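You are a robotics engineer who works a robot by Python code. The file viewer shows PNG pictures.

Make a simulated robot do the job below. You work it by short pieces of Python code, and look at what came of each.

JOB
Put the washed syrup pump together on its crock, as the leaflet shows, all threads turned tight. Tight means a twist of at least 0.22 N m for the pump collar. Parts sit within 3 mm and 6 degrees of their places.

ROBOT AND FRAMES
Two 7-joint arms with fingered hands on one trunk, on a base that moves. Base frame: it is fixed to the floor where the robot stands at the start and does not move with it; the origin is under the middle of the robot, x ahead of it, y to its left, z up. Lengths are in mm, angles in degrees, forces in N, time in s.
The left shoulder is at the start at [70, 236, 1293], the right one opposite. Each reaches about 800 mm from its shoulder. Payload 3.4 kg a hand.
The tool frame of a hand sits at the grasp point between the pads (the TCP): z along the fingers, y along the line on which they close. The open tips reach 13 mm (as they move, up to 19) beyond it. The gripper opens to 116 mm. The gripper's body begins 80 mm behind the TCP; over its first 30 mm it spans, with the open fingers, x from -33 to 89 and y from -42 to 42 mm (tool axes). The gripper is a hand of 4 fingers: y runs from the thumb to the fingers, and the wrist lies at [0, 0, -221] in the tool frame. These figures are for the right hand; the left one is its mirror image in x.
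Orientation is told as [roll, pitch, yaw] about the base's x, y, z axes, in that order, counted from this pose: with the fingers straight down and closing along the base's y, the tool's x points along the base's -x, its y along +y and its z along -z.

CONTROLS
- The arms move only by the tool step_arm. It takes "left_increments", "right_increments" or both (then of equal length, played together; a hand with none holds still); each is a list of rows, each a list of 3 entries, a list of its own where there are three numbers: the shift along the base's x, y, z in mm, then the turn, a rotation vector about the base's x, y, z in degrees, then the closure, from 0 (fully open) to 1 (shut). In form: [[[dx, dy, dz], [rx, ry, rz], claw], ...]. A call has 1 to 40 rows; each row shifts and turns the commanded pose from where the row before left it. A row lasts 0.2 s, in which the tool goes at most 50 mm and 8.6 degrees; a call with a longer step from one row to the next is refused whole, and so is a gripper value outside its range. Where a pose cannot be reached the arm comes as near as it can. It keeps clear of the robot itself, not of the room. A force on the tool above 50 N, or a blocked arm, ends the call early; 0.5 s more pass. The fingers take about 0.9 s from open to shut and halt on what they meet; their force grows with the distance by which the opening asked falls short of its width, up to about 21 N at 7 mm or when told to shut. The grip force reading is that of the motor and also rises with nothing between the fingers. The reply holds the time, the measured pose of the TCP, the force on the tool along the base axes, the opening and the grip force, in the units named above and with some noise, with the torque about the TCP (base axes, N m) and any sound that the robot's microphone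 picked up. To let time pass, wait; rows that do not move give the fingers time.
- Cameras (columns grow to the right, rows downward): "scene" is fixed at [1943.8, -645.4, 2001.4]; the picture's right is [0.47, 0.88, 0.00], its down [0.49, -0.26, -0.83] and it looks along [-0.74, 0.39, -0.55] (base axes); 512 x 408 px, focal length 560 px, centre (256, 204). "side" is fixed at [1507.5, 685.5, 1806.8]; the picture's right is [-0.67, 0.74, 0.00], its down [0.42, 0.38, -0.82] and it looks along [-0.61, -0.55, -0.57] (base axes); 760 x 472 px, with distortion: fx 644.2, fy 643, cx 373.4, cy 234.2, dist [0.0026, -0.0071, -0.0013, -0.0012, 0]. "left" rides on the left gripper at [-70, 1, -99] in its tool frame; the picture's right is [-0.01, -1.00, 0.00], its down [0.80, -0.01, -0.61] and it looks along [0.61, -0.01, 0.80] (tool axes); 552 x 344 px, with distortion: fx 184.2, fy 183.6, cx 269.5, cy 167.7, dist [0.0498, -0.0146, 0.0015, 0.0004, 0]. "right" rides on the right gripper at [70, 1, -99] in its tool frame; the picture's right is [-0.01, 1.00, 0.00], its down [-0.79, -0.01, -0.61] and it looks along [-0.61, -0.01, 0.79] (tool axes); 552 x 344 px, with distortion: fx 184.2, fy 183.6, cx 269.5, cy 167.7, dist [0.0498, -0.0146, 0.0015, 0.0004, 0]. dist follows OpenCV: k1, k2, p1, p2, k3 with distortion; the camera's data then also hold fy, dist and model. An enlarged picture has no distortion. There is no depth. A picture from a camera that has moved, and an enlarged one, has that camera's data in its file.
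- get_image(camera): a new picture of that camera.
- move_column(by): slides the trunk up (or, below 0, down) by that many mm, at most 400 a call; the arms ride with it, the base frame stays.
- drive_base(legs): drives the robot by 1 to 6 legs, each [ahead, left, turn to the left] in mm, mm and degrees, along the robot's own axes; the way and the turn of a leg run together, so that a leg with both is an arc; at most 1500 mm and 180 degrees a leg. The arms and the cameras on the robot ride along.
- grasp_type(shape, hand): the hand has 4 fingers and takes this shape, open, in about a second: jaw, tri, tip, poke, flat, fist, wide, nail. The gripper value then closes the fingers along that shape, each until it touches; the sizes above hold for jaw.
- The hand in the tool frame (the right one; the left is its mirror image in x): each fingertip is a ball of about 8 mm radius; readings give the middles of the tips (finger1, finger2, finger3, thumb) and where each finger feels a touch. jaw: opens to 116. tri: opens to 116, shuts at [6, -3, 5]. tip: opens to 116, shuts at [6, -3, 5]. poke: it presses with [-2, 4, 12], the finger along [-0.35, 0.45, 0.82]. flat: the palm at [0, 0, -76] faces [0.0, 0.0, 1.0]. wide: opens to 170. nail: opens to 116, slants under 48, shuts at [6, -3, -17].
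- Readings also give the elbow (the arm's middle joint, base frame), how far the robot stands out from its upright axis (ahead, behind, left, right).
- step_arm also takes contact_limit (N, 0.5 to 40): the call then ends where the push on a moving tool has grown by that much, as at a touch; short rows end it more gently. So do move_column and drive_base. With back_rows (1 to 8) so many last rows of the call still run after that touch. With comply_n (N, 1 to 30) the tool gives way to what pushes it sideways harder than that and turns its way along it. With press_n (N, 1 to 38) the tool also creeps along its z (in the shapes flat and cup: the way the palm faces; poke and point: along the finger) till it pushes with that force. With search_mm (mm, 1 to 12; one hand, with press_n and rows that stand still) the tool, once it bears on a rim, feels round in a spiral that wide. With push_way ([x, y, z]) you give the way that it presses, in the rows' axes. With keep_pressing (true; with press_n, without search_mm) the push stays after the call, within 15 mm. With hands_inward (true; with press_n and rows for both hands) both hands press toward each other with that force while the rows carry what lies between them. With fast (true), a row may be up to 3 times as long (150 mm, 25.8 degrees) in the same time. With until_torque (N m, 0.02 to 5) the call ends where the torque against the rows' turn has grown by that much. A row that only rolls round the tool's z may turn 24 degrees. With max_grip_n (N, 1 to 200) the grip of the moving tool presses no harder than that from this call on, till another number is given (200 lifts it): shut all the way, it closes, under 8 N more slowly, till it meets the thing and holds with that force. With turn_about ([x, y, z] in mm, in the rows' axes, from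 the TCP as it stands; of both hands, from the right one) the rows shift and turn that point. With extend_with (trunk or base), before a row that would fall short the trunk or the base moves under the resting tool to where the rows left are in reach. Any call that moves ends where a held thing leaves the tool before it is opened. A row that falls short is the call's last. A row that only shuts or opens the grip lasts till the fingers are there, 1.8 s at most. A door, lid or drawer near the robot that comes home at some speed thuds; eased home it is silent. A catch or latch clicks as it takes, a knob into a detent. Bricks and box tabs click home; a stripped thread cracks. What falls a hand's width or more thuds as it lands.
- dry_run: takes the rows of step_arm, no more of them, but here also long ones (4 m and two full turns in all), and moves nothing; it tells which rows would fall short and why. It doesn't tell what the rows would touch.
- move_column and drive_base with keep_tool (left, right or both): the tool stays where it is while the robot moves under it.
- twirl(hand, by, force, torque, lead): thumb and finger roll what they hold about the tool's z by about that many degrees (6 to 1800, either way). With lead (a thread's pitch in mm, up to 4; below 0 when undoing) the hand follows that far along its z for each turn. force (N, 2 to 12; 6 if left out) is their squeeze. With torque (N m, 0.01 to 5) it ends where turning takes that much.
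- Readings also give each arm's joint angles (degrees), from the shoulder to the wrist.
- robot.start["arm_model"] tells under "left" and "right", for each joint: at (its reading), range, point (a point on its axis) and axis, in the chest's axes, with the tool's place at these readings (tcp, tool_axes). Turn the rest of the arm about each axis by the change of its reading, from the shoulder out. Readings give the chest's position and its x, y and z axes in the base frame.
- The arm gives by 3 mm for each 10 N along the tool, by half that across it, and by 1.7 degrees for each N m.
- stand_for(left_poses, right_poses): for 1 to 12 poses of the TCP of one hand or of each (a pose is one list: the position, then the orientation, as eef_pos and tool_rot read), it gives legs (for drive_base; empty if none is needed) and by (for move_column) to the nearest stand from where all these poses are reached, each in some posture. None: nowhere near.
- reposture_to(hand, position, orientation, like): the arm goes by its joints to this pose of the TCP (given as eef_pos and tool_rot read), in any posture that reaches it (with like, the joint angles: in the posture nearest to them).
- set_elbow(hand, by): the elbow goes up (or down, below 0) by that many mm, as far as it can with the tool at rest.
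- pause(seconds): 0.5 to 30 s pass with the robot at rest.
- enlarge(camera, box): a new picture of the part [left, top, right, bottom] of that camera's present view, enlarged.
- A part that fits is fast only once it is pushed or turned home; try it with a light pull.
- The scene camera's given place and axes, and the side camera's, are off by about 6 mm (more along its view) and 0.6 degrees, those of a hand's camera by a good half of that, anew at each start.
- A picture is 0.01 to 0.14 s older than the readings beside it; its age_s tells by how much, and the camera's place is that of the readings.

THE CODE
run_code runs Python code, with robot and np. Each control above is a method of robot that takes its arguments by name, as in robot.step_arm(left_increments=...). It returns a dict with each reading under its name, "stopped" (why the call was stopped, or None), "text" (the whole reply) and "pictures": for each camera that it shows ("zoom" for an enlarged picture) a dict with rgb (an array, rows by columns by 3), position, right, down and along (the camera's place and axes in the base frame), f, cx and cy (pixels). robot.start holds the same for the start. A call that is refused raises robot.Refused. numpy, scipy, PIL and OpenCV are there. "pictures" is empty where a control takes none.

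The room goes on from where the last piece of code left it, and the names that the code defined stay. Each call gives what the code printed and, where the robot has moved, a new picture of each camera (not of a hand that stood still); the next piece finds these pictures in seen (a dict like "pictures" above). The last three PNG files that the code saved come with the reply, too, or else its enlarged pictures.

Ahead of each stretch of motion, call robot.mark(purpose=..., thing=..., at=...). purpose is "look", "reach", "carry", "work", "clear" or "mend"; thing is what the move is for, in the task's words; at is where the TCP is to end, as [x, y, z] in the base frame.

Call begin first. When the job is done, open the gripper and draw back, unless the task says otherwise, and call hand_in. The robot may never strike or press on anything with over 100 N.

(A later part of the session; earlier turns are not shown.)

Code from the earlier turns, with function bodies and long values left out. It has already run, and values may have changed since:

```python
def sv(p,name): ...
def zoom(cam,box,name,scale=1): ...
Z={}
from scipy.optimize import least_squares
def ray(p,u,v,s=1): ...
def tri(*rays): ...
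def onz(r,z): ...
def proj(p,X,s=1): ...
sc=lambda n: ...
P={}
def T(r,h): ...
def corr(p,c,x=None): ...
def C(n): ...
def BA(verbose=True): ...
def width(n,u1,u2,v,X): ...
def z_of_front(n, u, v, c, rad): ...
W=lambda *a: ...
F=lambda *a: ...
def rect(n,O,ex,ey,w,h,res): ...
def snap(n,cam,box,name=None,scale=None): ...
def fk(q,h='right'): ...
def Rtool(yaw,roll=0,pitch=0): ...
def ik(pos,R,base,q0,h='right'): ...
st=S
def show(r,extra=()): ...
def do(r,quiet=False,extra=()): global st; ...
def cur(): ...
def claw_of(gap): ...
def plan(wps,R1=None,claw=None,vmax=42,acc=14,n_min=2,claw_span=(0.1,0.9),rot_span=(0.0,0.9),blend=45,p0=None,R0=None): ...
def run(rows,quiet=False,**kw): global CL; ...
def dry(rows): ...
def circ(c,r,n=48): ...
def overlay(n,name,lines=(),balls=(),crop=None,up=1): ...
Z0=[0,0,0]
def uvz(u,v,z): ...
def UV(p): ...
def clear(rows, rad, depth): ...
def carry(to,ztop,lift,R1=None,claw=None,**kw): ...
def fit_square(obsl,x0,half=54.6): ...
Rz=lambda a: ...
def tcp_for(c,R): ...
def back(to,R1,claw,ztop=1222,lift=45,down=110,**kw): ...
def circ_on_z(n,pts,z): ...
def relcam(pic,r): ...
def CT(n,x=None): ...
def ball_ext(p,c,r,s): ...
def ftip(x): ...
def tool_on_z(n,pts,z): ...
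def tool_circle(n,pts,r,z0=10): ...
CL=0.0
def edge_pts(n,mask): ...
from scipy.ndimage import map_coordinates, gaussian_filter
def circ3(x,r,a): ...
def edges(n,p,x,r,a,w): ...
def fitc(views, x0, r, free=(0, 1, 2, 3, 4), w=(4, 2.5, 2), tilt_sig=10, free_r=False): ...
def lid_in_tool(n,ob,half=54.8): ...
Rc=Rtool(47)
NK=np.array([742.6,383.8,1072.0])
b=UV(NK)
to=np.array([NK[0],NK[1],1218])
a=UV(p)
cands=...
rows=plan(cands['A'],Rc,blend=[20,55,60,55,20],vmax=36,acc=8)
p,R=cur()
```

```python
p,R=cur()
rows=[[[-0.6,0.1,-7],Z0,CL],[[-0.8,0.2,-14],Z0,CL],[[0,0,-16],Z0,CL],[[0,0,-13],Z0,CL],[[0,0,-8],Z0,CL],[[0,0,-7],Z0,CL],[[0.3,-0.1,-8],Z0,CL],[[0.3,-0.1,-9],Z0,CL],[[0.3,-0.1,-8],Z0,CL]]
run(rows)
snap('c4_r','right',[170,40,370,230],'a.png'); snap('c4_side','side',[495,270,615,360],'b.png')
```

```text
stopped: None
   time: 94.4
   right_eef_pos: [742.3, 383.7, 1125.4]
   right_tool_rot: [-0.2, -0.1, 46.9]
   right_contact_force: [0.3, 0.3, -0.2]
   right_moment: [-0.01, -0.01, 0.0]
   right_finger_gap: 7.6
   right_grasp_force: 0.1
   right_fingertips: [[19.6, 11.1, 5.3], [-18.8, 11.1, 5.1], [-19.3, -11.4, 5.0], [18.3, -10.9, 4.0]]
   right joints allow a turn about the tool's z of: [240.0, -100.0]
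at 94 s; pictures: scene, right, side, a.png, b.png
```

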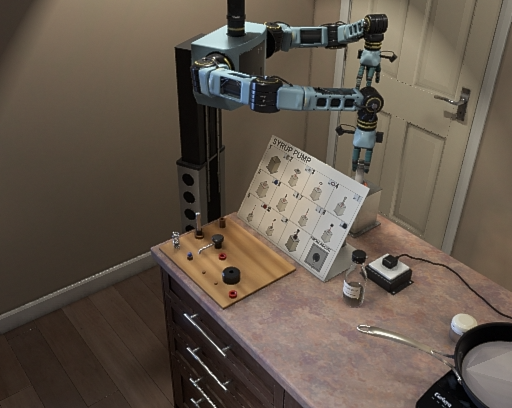

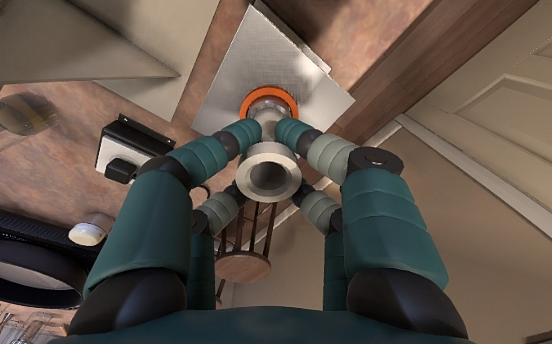

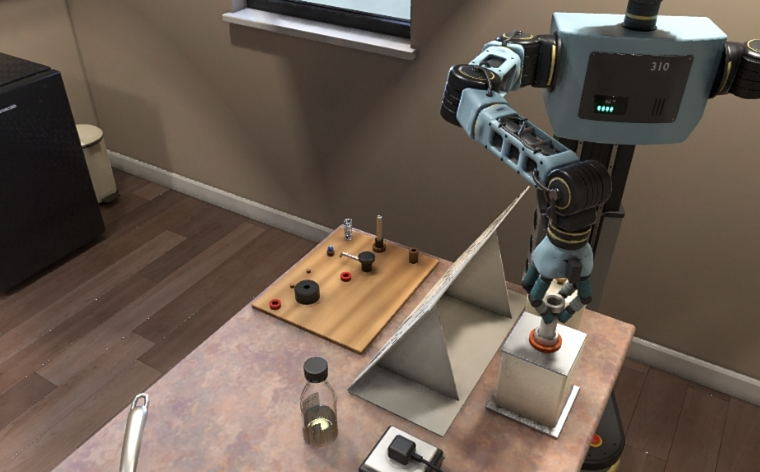

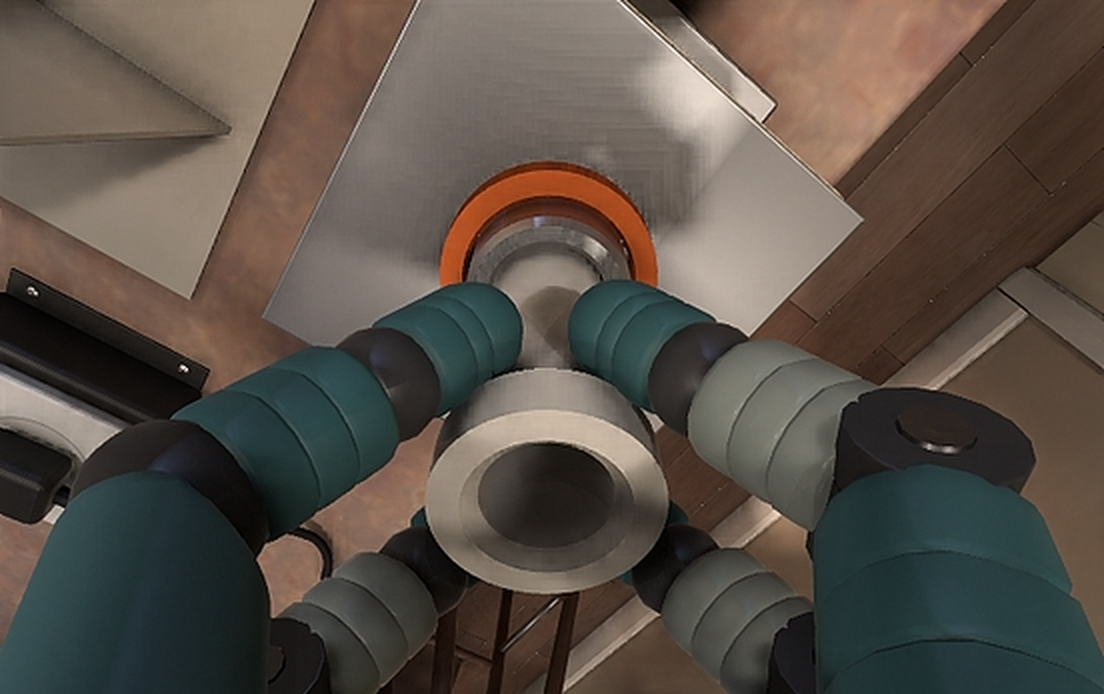

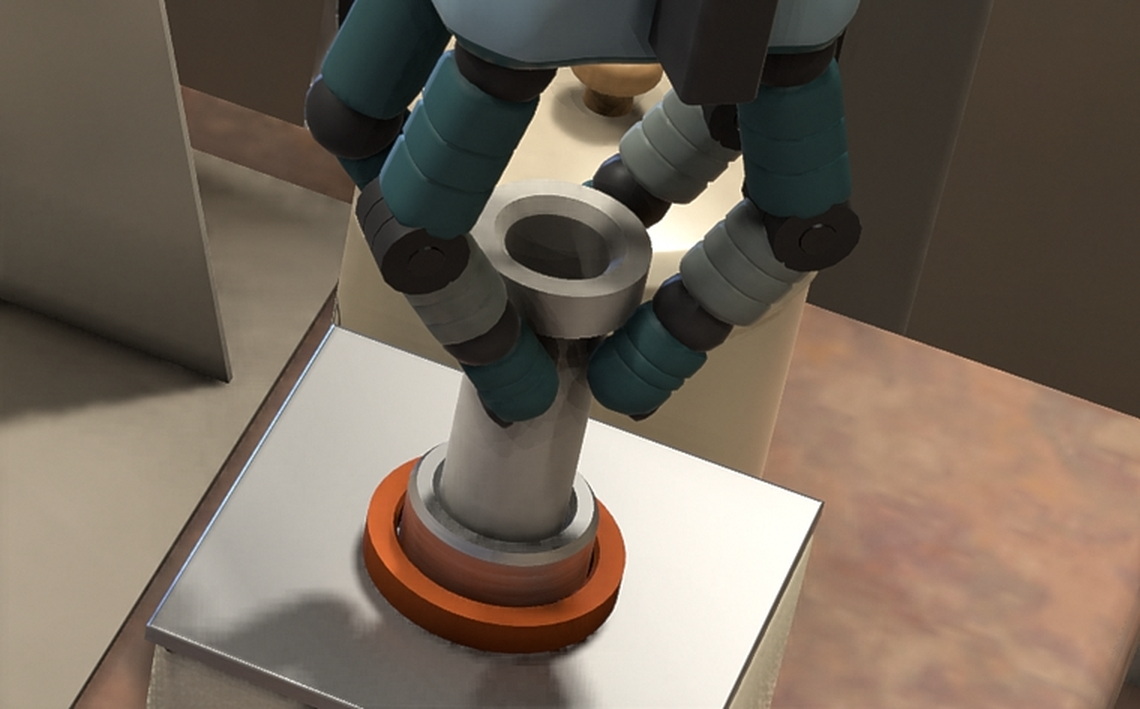

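```python
rows=[[[0.2,-0.1,-8],Z0,CL],[[0.2,-0.1,-12],Z0,CL],[[0.1,0,-12],Z0,CL],[[0,0,-6],Z0,CL],[[0,0,-2],Z0,claw_of(10)],[[0,0,-1.5],Z0,claw_of(14)],[[0,0,-1.5],Z0,claw_of(18)],[[0,0,-1],Z0,claw_of(22)],[Z0,Z0,claw_of(30)],[Z0,Z0,claw_of(38)]]
run(rows)
snap('c5_r','right',[170,60,370,230],'a.png'); snap('c5_side','side',[495,290,615,370],'b.png')
```

```text
stopped: None
   time: 97.0
   right_eef_pos: [742.3, 383.1, 1081.9]
   right_tool_rot: [-0.2, -0.1, 46.9]
   right_contact_force: [-0.4, -0.1, 1.1]
   right_mean force: [-0.2, -0.26, 0.39]
   right_moment: [0.0, 0.0, 0.0]
   right_finger_gap: 37.0
   right_grasp_force: 0.1
   right_fingertips: [[19.0, 26.7, 5.8], [-18.9, 25.6, 5.5], [-19.1, -27.0, 4.7], [18.7, -26.2, 5.0]]
   right joints allow a turn about the tool's z of: [240.0, -100.0]
at 97 s; pictures: scene, right, side, a.png, b.png
```

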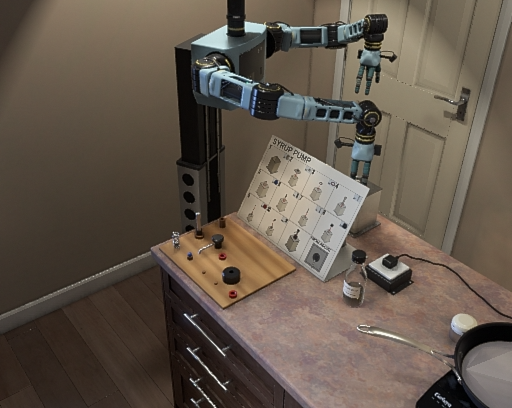

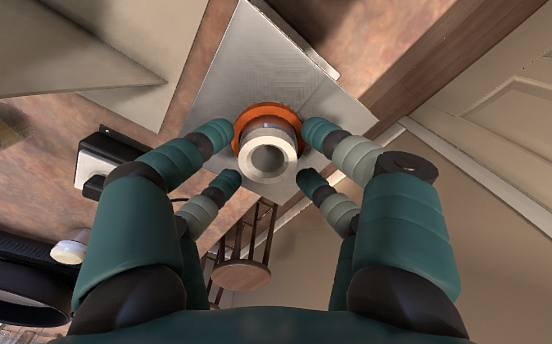

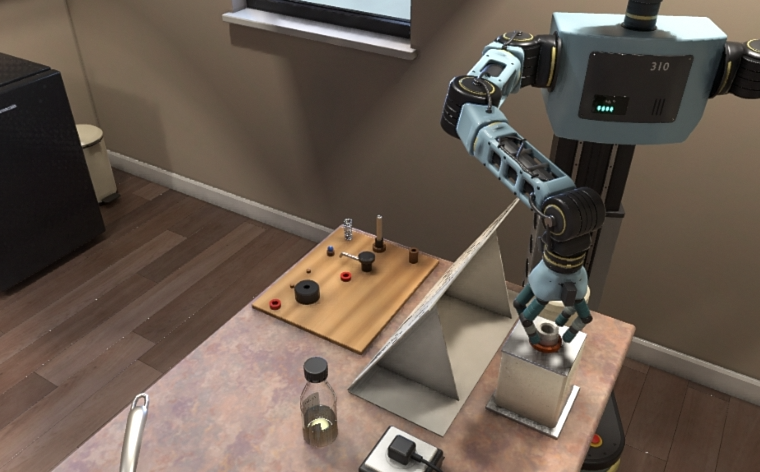

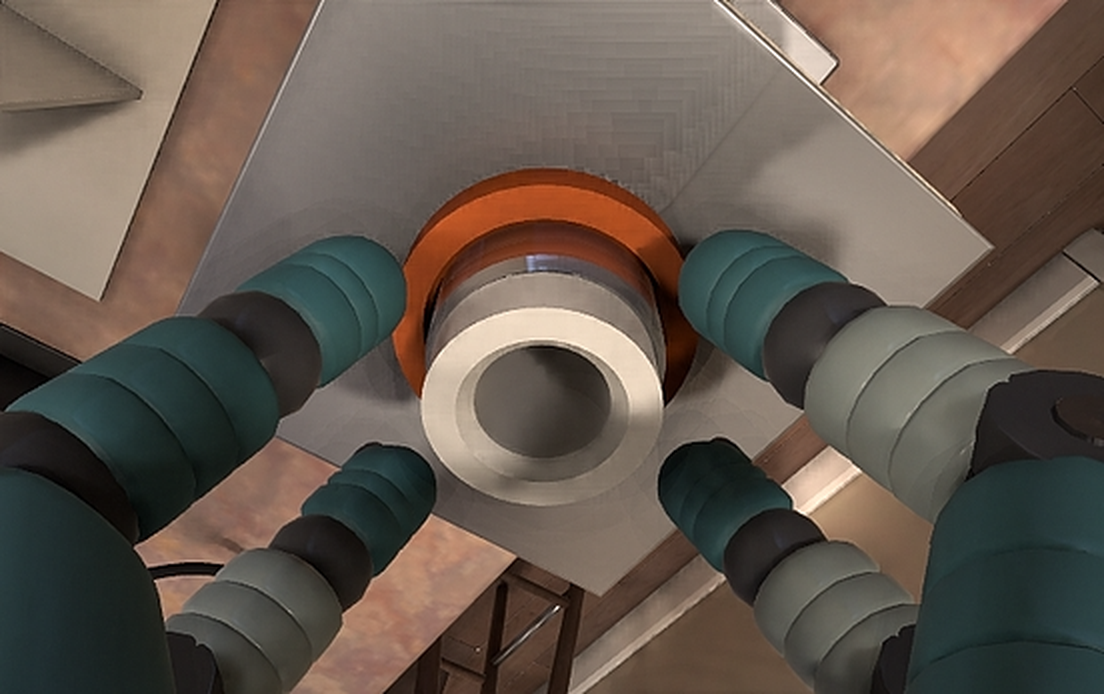

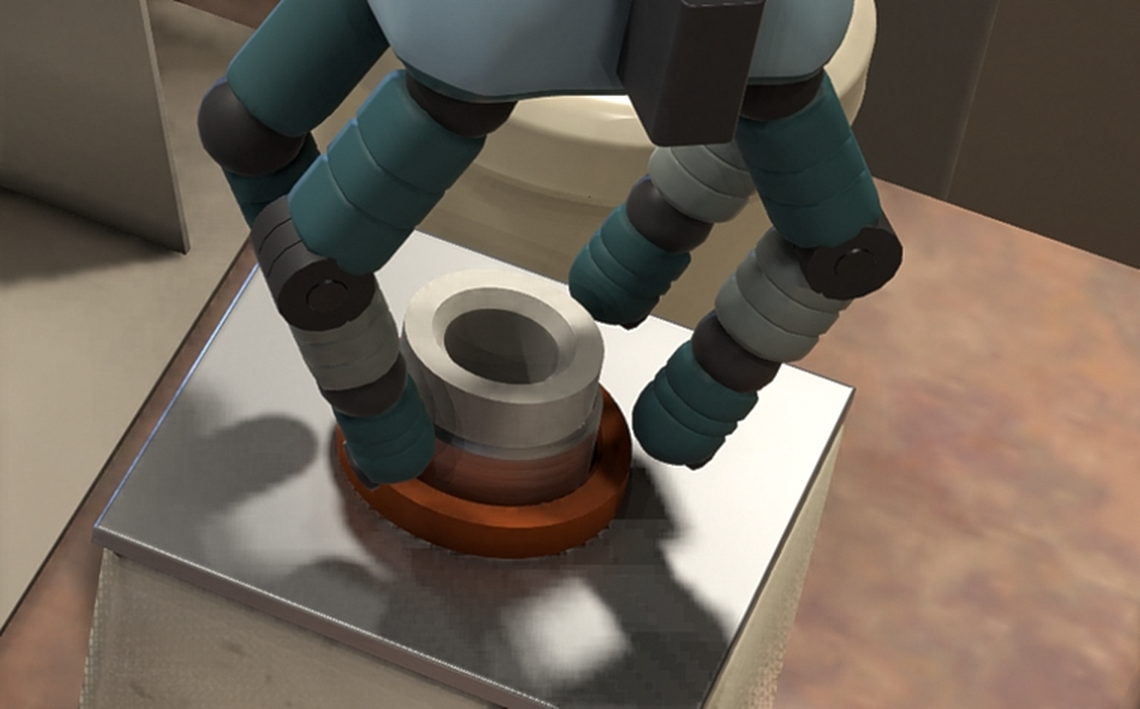

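```python
x,r,e=fitc([('c5_r',CT('c5_r'),np.arange(0,360,4))],[0,-0.3,0,0,0],18.0,free=(0,1,2),w=(5,3,2)); p,R=cur(); print(x,e,p+R@x[:3])
bl=P['ball']; Rb=Rtool(-49); PIN=np.array([18.9,0,4.8]); t=tcp_for(bl+[0,0,19],Rb)
rows=back(t,Rb,claw_of(24),ztop=1222,down=130,claw_span=(.2,.7),rot_span=(.08,.8)); dry(rows); print(clear(rows,55,15))
robot.mark(purpose='reach',thing='ball',at=list(tcp_for(bl,Rb)))
run(rows); print(st['right_joint angles'])
snap('b1_r','right',[210,70,330,170],'a.png'); snap('b1_side','side',[290,205,390,275],'b.png'); snap('b1_scene','scene',[150,215,235,283],'c.png')
```

```text
[ 0.6 -0.7  0.3  0.   0. ] 0.1 [ 742.4  382.2 1081.6]
23 every row is in reach
right fingertips at the last pose, as now bent (base frame): [[704.0, -162.0, 957.0], [728.0, -191.0, 957.0], [689.0, -226.0, 957.0], [663.0, -198.0, 957.0]]
28.4
stopped: None
   time: 102.7
   right_eef_pos: [695.0, -194.4, 963.8]
   right_tool_rot: [0.2, -0.1, -48.9]
   right_contact_force: [0.2, 0.8, -0.2]
   right_moment: [0.03, 0.0, 0.01]
   right_finger_gap: 23.3
   right_grasp_force: 0.0
   right_fingertips: [[19.3, 19.8, 5.2], [-19.2, 20.9, 4.6], [-19.1, -20.0, 4.9], [19.0, -19.2, 4.8]]
   right joints allow a turn about the tool's z of: [220.0, -140.0]
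[110.1, 118.7, -126.6, 90.2, 80.0, -71.3, -29.6]
at 103 s; pictures: scene, right, side, a.png, b.png, c.png
```

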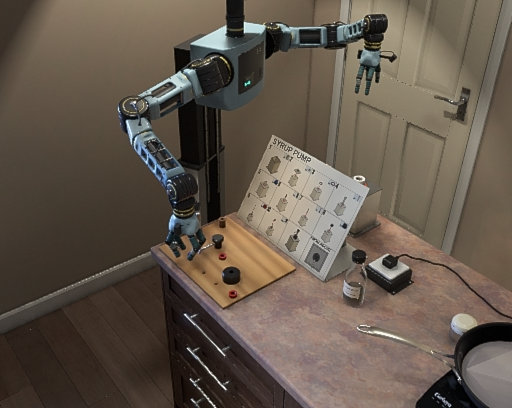

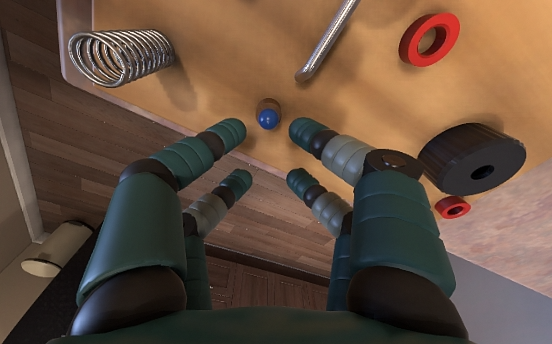

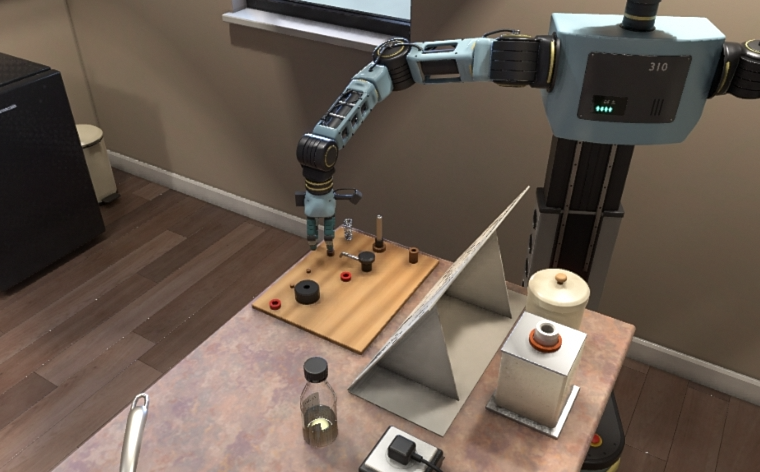

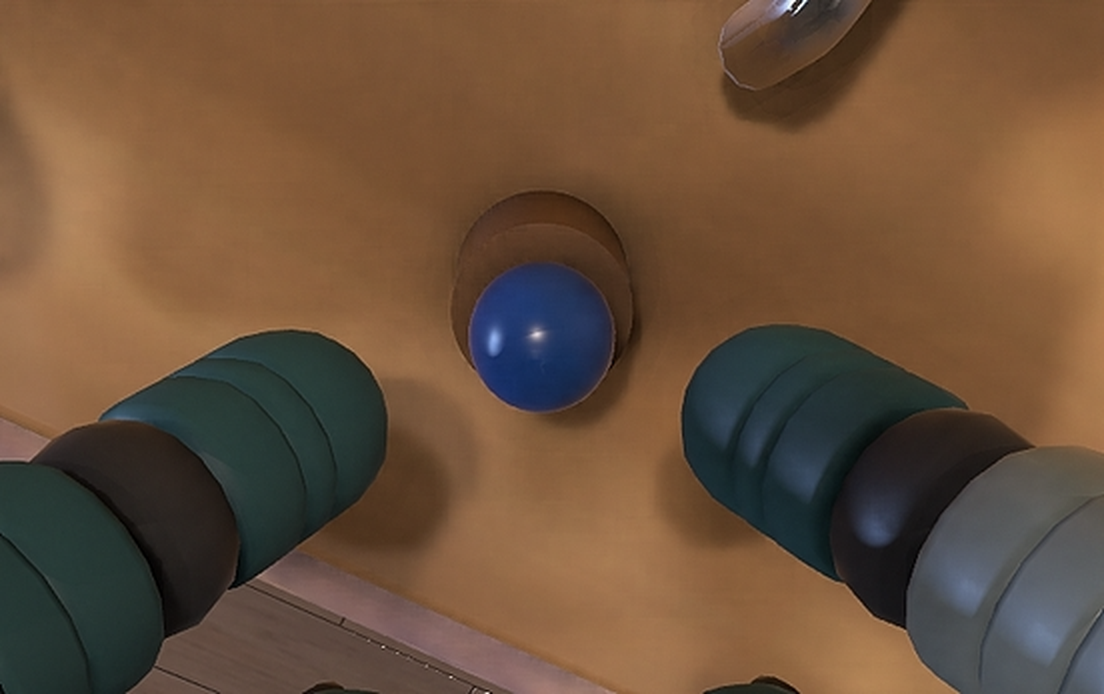

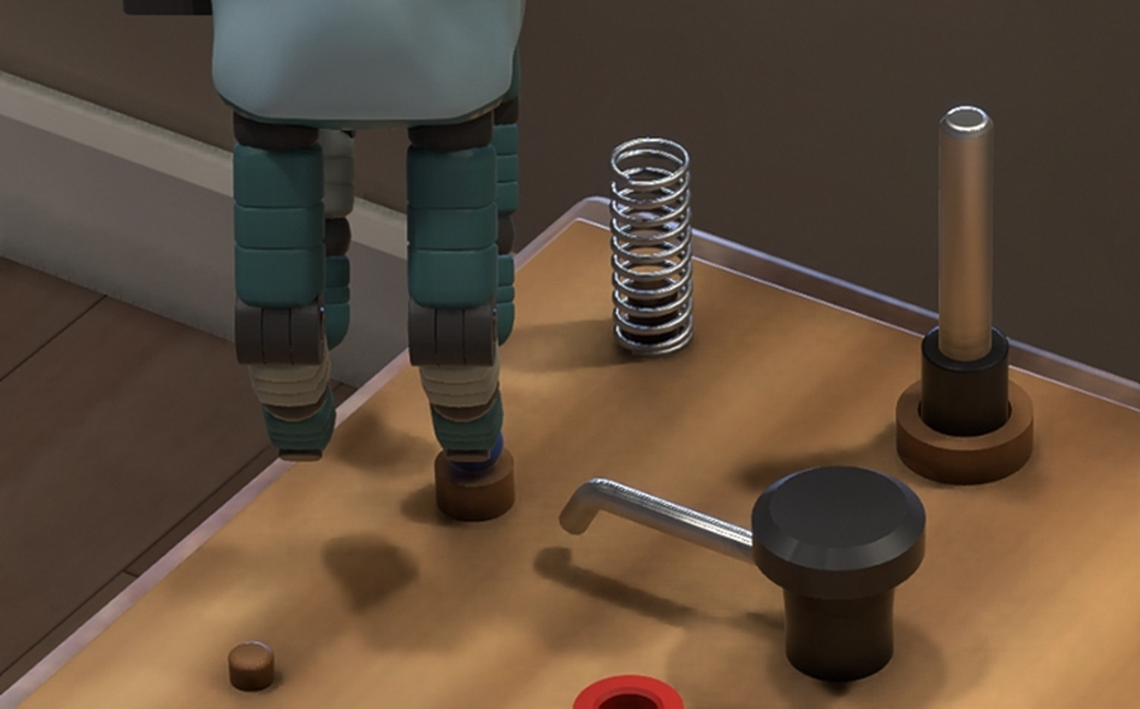

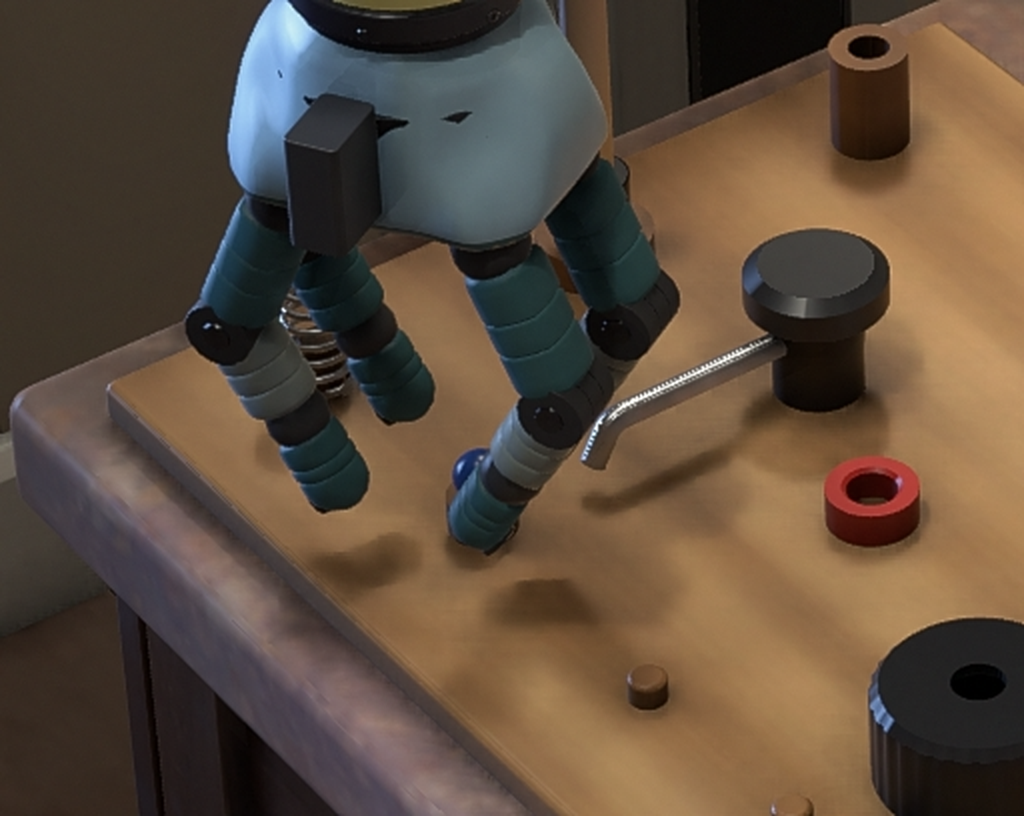

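```python
def sil(p,c,r,a):
    d=np.array(c)-p['position']; D=np.linalg.norm(d); d=d/D; e1=p['right']-d*(p['right']@d); e1/=np.linalg.norm(e1); e2=np.cross(d,e1)
    return np.array(c)+r/np.sqrt(1-(r/D)**2)*(np.cos(a)[:,None]*e1+np.sin(a)[:,None]*e2)
def fitb(n,p,c0,r,ang,free=(0,1,2),w=(5,3,2)):
    a=np.radians(ang); c=np.array(c0,float); im=gaussian_filter(Z[n]['rgb'].astype(float),(.7,.7,0)); free=list(free)
    for wi in w:
        uv=proj(p,sil(p,c,r,a)); nn=proj(p,sil(p,c,r+.2,a))-uv; nn/=np.linalg.norm(nn,axis=1)[:,None]
        s=np.arange(-wi,wi+.01,.25); q=uv[:,None]+s[None,:,None]*nn[:,None]
        val=np.stack([map_coordinates(im[...,k],[q[...,1],q[...,0]],order=1,mode='nearest') for k in range(3)],-1)
        g=np.linalg.norm(val[:,2:]-val[:,:-2],axis=-1); gm=g.max(1); wg=np.clip(g-.7*gm[:,None],0,None); e=uv+((wg*s[1:-1]).sum(1)/(wg.sum(1)+1e-9))[:,None]*nn
        def f(y):
            cc=c.copy(); cc[free]=y; return ((proj(p,sil(p,cc,r,a))-e)*nn).sum(1)
        sol=least_squares(f,c[free],loss='cauchy',f_scale=.4); c[free]=sol.x
    return c,round(float(np.median(np.abs(sol.fun))),2)
def tips_cam(n):
    tp=np.array(st['right_fingertips']); 
    a,e1=fitb(n,CT(n),[19,tp[0,1],4.8],8.09,np.arange(150,290,4),free=(0,1),w=(8,4,2)); b,e2=fitb(n,CT(n),[18.8,tp[3,1],4.8],8.09,np.arange(-110,30,4),free=(0,1),w=(8,4,2)); return a,b
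p,R=cur(); c0=tool_on_z('b1_r',[(542,337)],p[2]-938); print(c0)
cb,e=fitb('b1_r',CT('b1_r'),c0,7.0,np.arange(0,360,5)); print(cb,e,p+R@cb); a_,b_=tips_cam('b1_r'); print(a_,b_)
```

```text
[17.6  0.2 25.8]
[17.1  0.1 26.8] 0.31 [ 683.9 -181.4  936.9]
[18.7 19.8  4.8] [ 18.7 -20.3   4.8]
at 103 s; pictures: none, as the robot has not moved
```

```python
cb=np.array([17.4,0.15,26.2]); t=p+R@(cb-np.array([18.7,-0.2,4.4]))
run(plan([t],Rb,claw_of(20),vmax=9,acc=5))
snap('b2_r','right',[210,80,330,180],'a.png'); snap('b2_scene','scene',[150,215,235,283],'c.png')
a_,b_=tips_cam('b2_r'); print(a_,b_)
print(fitb('b2_r',CT('b2_r'),[18.7,-.2,4.4],7.0,np.arange(0,360,5),w=(10,5,3,2)))
```

```text
stopped: None
   time: 104.0
   right_eef_pos: [697.2, -194.2, 940.5]
   right_tool_rot: [0.0, 0.0, -48.8]
   right_contact_force: [0.0, -0.4, 0.7]
   right_moment: [0.01, 0.0, 0.02]
   right_finger_gap: 20.2
   right_grasp_force: 0.1
   right_fingertips: [[19.3, 19.0, 4.8], [-19.1, 19.6, 5.0], [-18.5, -18.3, 4.6], [19.0, -17.8, 4.9]]
   right joints allow a turn about the tool's z of: [220.0, -140.0]
[18.7 18.8  4.8] [ 18.7 -18.    4.8]
(array([18.5, -1.3,  3. ]), 0.19)
at 104 s; pictures: scene, right, side, a.png, c.png
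```

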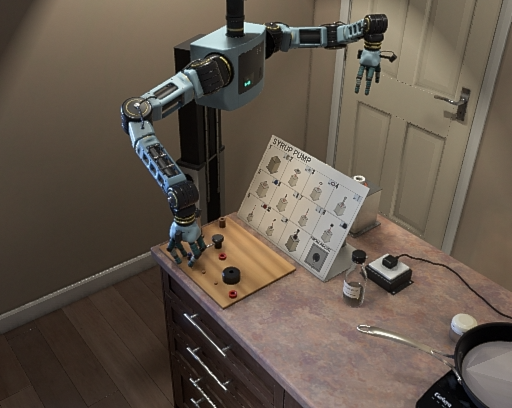

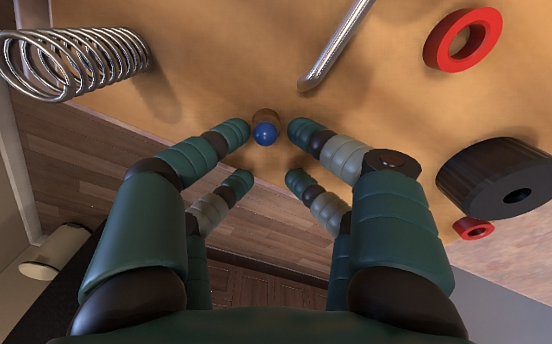

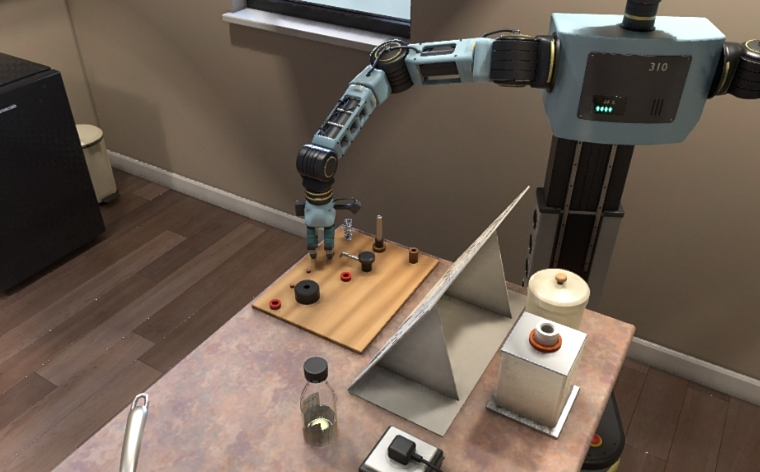

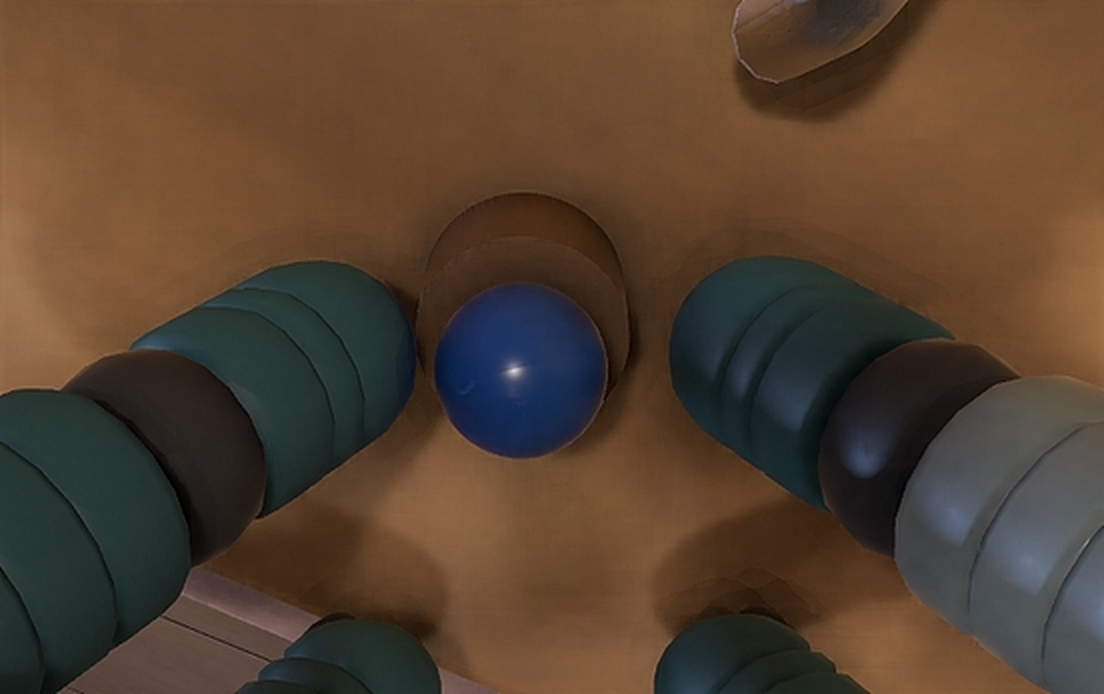

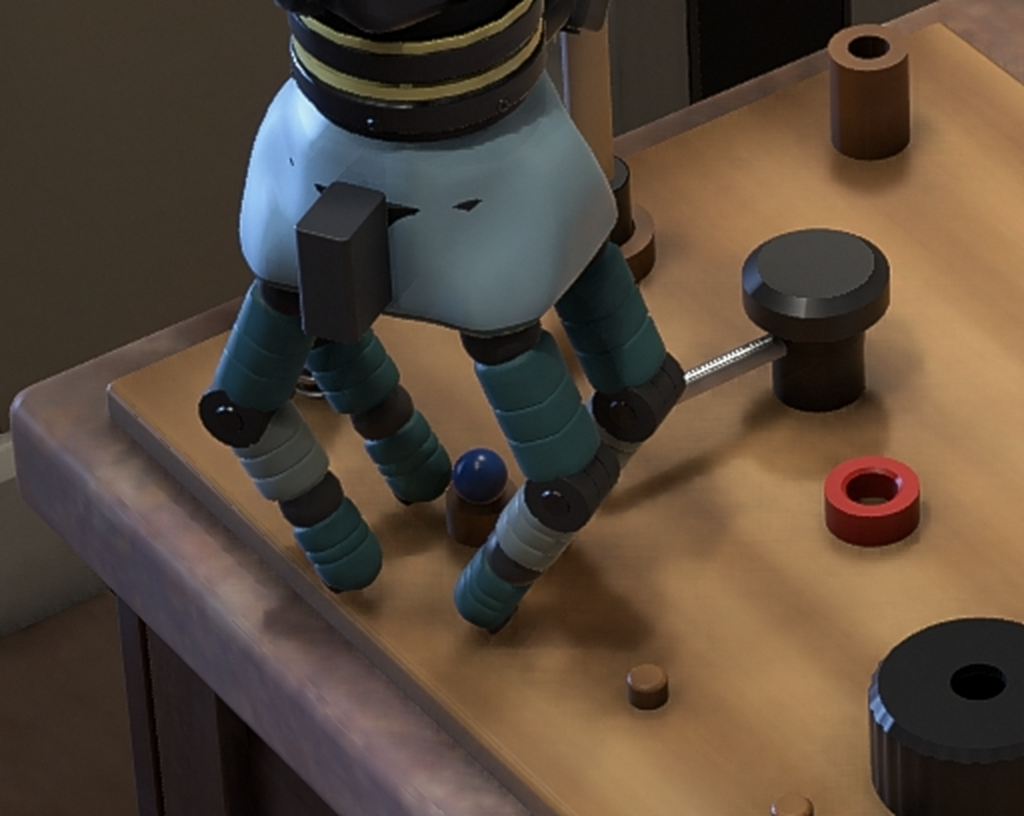

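```python
p,R=cur(); pc=C('b2_scene')
cbw,e=fitb('b2_scene',pc,onz(ray(pc,480,475,2),937.5),7.0,np.arange(130,410,5),free=(0,1)); print(cbw,e)
ctw,e=fitb('b2_scene',pc,onz(ray(pc,418,468,2),935.7),8.09,np.arange(-40,75,4),free=(0,1)); print(ctw,e)
print('obs',proj(pc,cbw,2)-proj(pc,ctw,2))
for dz in (-2.8,-1.8,-0.8,0.2):
    cbt=tool_on_z('b2_r',[(521.5,370)],4.8+dz); print(dz,cbt,proj(pc,p+R@cbt,2)-proj(pc,p+R@b_,2))
```

```text
[ 684.  -181.   937.5] 0.3
[ 672.8 -192.7  935.7] 0.11
obs [[60.2  6. ]]
-2.8 [19.1 -1.3  2. ] [[60.4  5.9]]
-1.8 [18.6 -1.3  3. ] [[59.6 10.2]]
-0.8 [18.1 -1.3  4. ] [[58.7 14.5]]
0.2 [17.5 -1.4  5. ] [[57.9 18.8]]
at 104 s; pictures: none, as the robot has not moved
```

```python
d=R@np.array([0.15,-1.6,-1.7])
run([[d.tolist(),Z0,CL],[Z0,Z0,claw_of(16)]],True)
snap('b3_r','right',[210,80,330,180]); a_,b_=tips_cam('b3_r'); cb,e=fitb('b3_r',CT('b3_r'),[18.7,0,4.4],7.0,np.r_[np.arange(40,140,5),np.arange(220,320,5),np.arange(-30,30,5)],w=(10,5,3,2)); print(a_,b_,cb)
if abs(cb[1]-(a_[1]+b_[1])/2)<1.2 and abs(cb[0]-18.7)<1.2:
    run([[Z0,Z0,claw_of(11)]]*2)
    snap('b4_r','right',[210,80,330,180],'a.png')
    robot.mark(purpose='carry',thing='ball',at=list(tcp_for([NK[0],NK[1],1093],Rb)))
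    run([[[0,0,2],Z0,CL],[[0,0,2],Z0,CL]])
snap('b5_r','right',[210,80,330,180],'b.png'); snap('b5_scene','scene',[150,215,235,283],'c.png')
```

```text
[18.6 15.7  4.8] [ 18.8 -16.2   4.8] [19.2 -0.   5.3]
stopped: None
   time: 106.4
   right_eef_pos: [697.0, -196.7, 941.3]
   right_tool_rot: [0.0, 0.0, -48.8]
   right_contact_force: [0.4, -0.6, 0.4]
   right_mean force: [0.1, 0.16, 0.16]
   right_moment: [-0.04, 0.0, 0.0]
   right_finger_gap: 13.2
   right_grasp_force: 7.7
   right_fingertips: [[19.1, 12.2, 4.1], [-19.1, 5.0, 0.4], [-18.8, -6.2, 0.9], [19.5, -12.5, 2.9]]
   right_touch: [[18.9, 6.6, 3.0], -, -, [18.5, -7.3, 3.1]]
   right joints allow a turn about the tool's z of: [220.0, -140.0]
stopped: None
   time: 107.4
   right_eef_pos: [696.3, -195.7, 945.7]
   right_tool_rot: [0.0, 0.0, -48.8]
   right_contact_force: [-0.4, -0.5, 0.5]
   right_moment: [-0.02, 0.0, 0.0]
   right_finger_gap: 12.5
   right_grasp_force: 3.8
   right_fingertips: [[19.0, 13.5, 3.5], [-19.2, 8.1, 2.1], [-19.3, -8.0, 1.9], [19.0, -13.8, 3.3]]
   right_touch: [[18.9, 6.1, 3.7], -, -, [19.1, -8.2, 3.3]]
   right joints allow a turn about the tool's z of: [220.0, -140.0]
at 107 s; pictures: scene, right, side, a.png, b.png, c.png
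```

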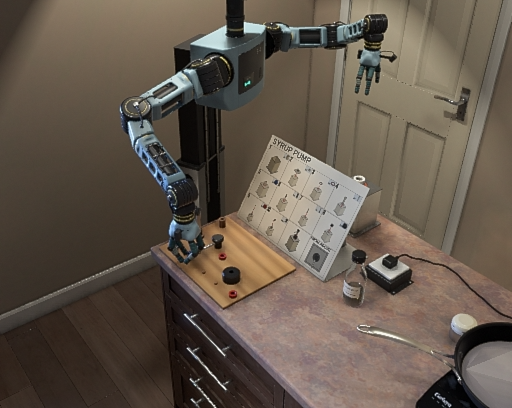

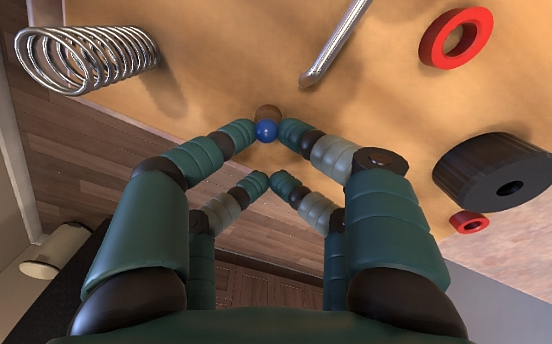

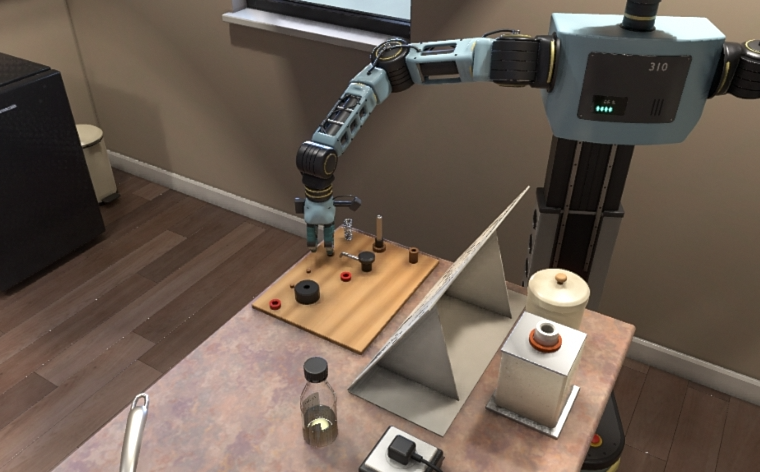

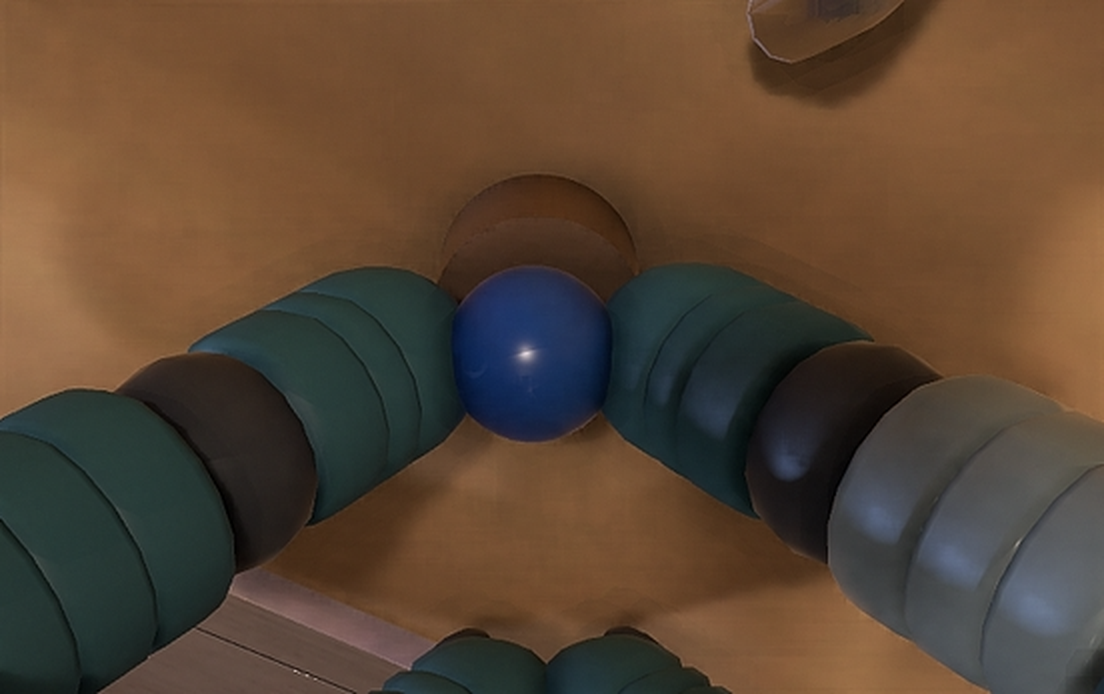

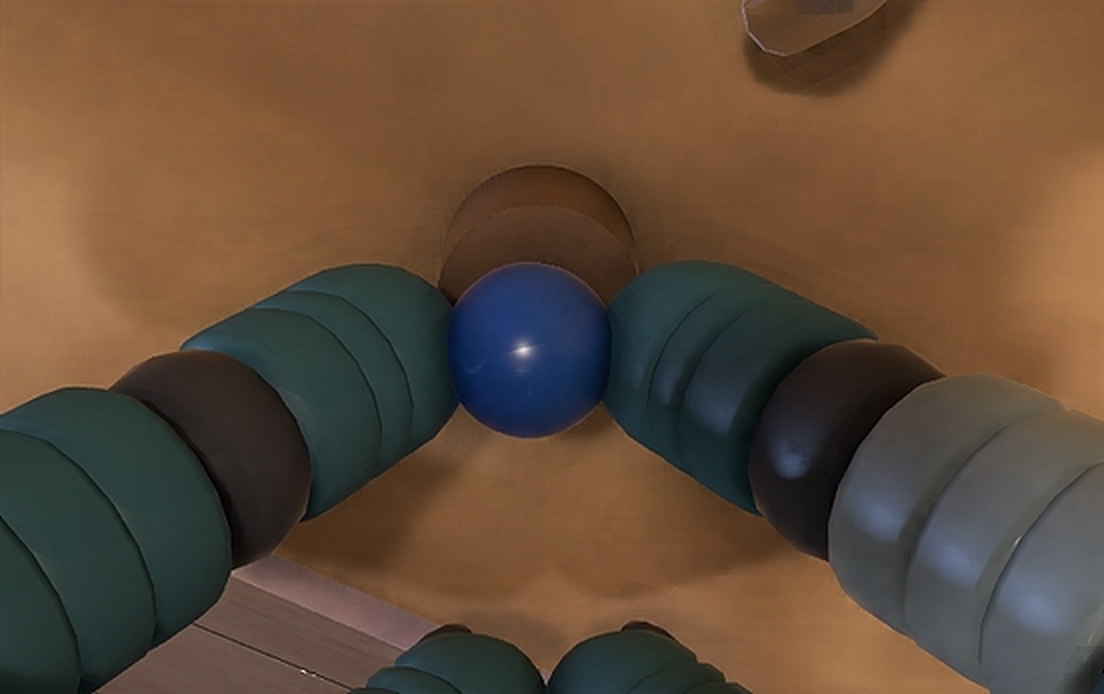

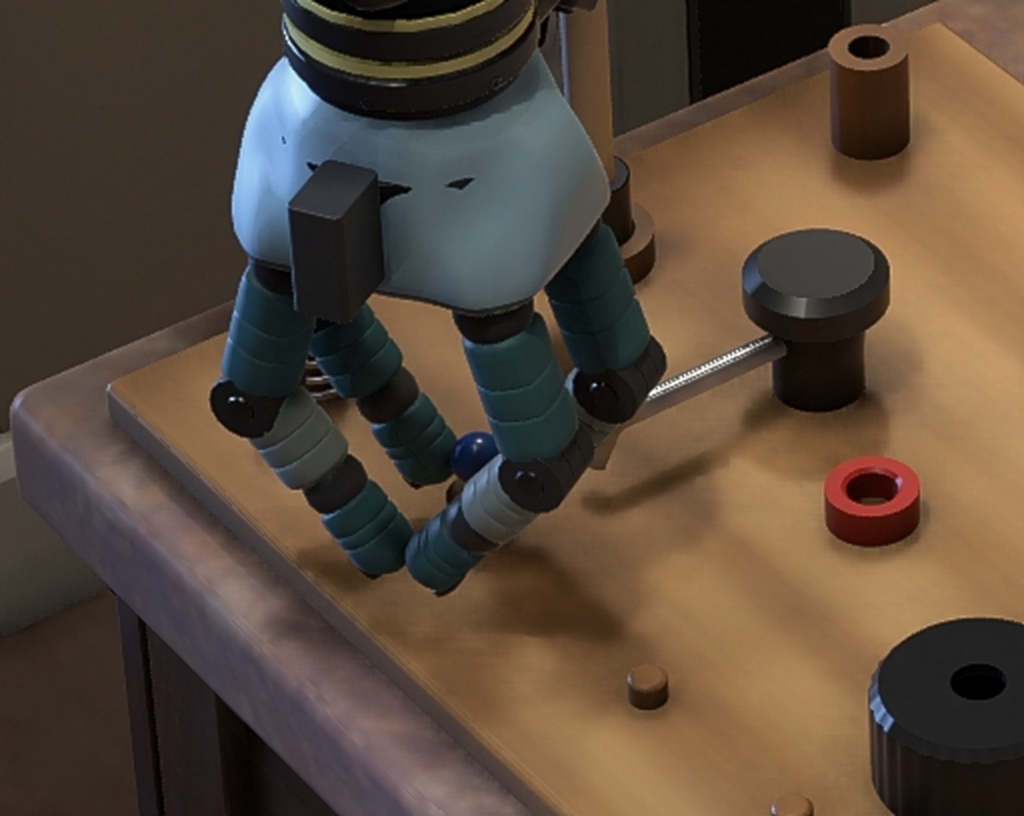

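```python
run([[Z0,Z0,CL]]*3,max_grip_n=1.5)
snap('b6_r','right',[210,80,330,180],'b.png')
angb=np.r_[np.arange(45,135,4),np.arange(225,315,4)]
for n in ['b4_r','b5_r','b6_r']:
    im=Z[n]['rgb'].astype(float); m=(im[...,2]>im[...,1]*1.45)&(im[...,2]>im[...,0]*1.8); ys,xs=np.where(m); print(n,xs.mean(),ys.min(),ys.max(),fitb(n,CT(n),[19.3,-0.6,4.4],7.0,angb,w=(6,3,2))[0],*tips_cam(n))
```

```text
stopped: None
   time: 108.2
   right_eef_pos: [696.4, -195.8, 945.7]
   right_tool_rot: [0.0, 0.0, -48.8]
   right_contact_force: [0.0, 0.6, -0.1]
   right_mean force: [0.12, -0.19, 0.07]
   right_moment: [0.01, -0.03, 0.0]
   right_finger_gap: 11.5
   right_grasp_force: 2.3
   right_fingertips: [[18.4, 13.4, 5.5], [-18.4, 10.9, 5.1], [-18.9, -9.6, 4.2], [19.0, -13.8, 3.3]]
   right_touch: [[19.5, 5.5, 4.1], -, -, [19.2, -8.5, 4.3]]
   right joints allow a turn about the tool's z of: [220.0, -140.0]
b4_r 265.17226392730146 138 246 [19.7 -0.4  3.5] [17.9 13.4  4.8] [ 18.1 -13.    4.8]
b5_r 263.7098231827112 136 238 [19.7 -0.7  4.2] [18.3 12.7  4.8] [ 18.4 -14.1   4.8]
b6_r 264.3749019607843 134 336 [19.8 -0.6  4.7] [18.5 13.1  4.8] [ 18.5 -14.3   4.8]
at 108 s; pictures: scene, side, b.png
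```

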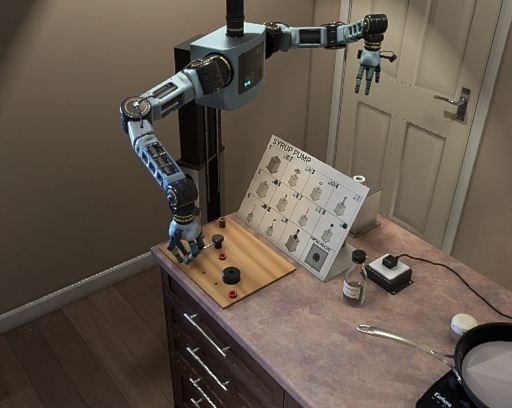

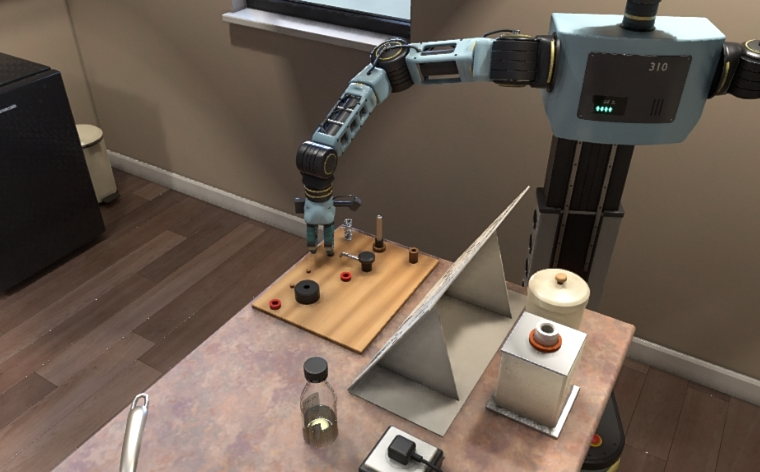

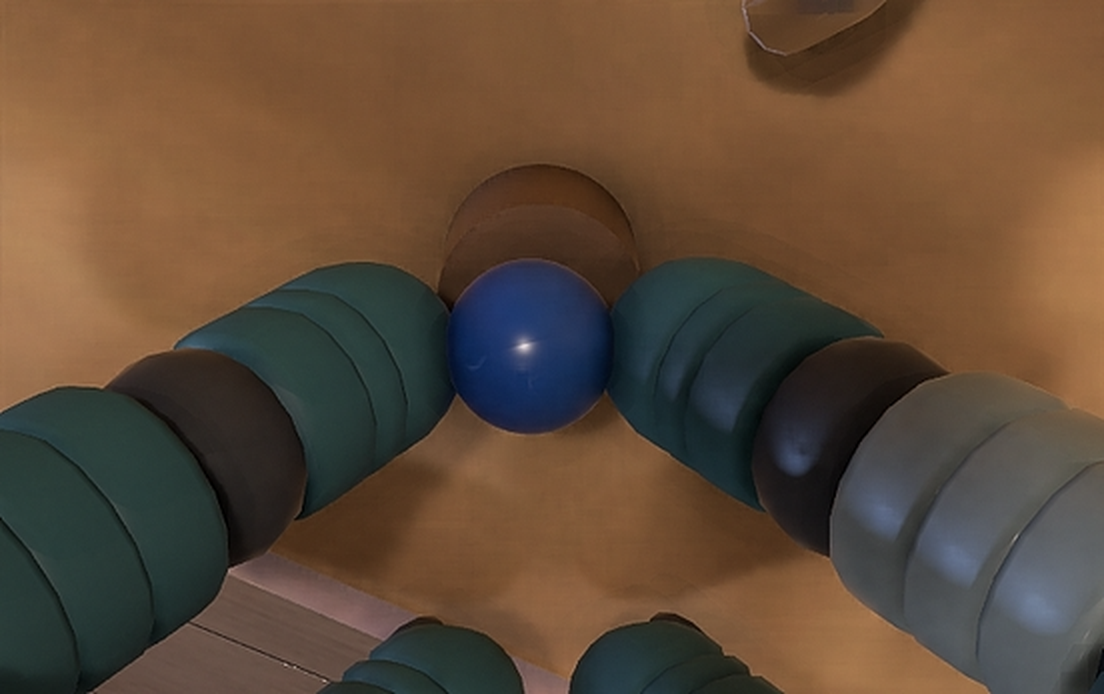

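```python
do(robot.pause(seconds=1.0))
snap('b7_r','right',[210,80,330,180],'b.png')
for n in ['b6_r','b7_r']:
    print(n,*[np.round(v,2).tolist() for v in (fitb(n,CT(n),[19.3,-0.6,4.4],7.0,angb,w=(6,3,2))[0],*tips_cam(n))])
```

```text
stopped: None
   time: 109.2
   right_eef_pos: [696.4, -195.8, 945.7]
   right_tool_rot: [0.0, 0.0, -48.8]
   right_contact_force: [-0.1, 0.8, 0.3]
   right_mean force: [0.31, 0.22, -0.21]
   right_moment: [0.0, -0.01, 0.01]
   right_finger_gap: 11.4
   right_grasp_force: 1.5
   right_fingertips: [[18.4, 13.4, 5.5], [-18.4, 10.9, 5.1], [-18.9, -9.6, 4.2], [19.0, -13.8, 3.3]]
   right_touch: [[18.7, 5.8, 3.6], -, -, [18.4, -7.4, 4.4]]
b6_r [19.77, -0.62, 4.71] [18.52, 13.12, 4.8] [18.5, -14.28, 4.8]
b7_r [19.78, -0.62, 4.7] [18.52, 13.08, 4.8] [18.56, -14.43, 4.8]
at 109 s; pictures: scene, side, b.png
```

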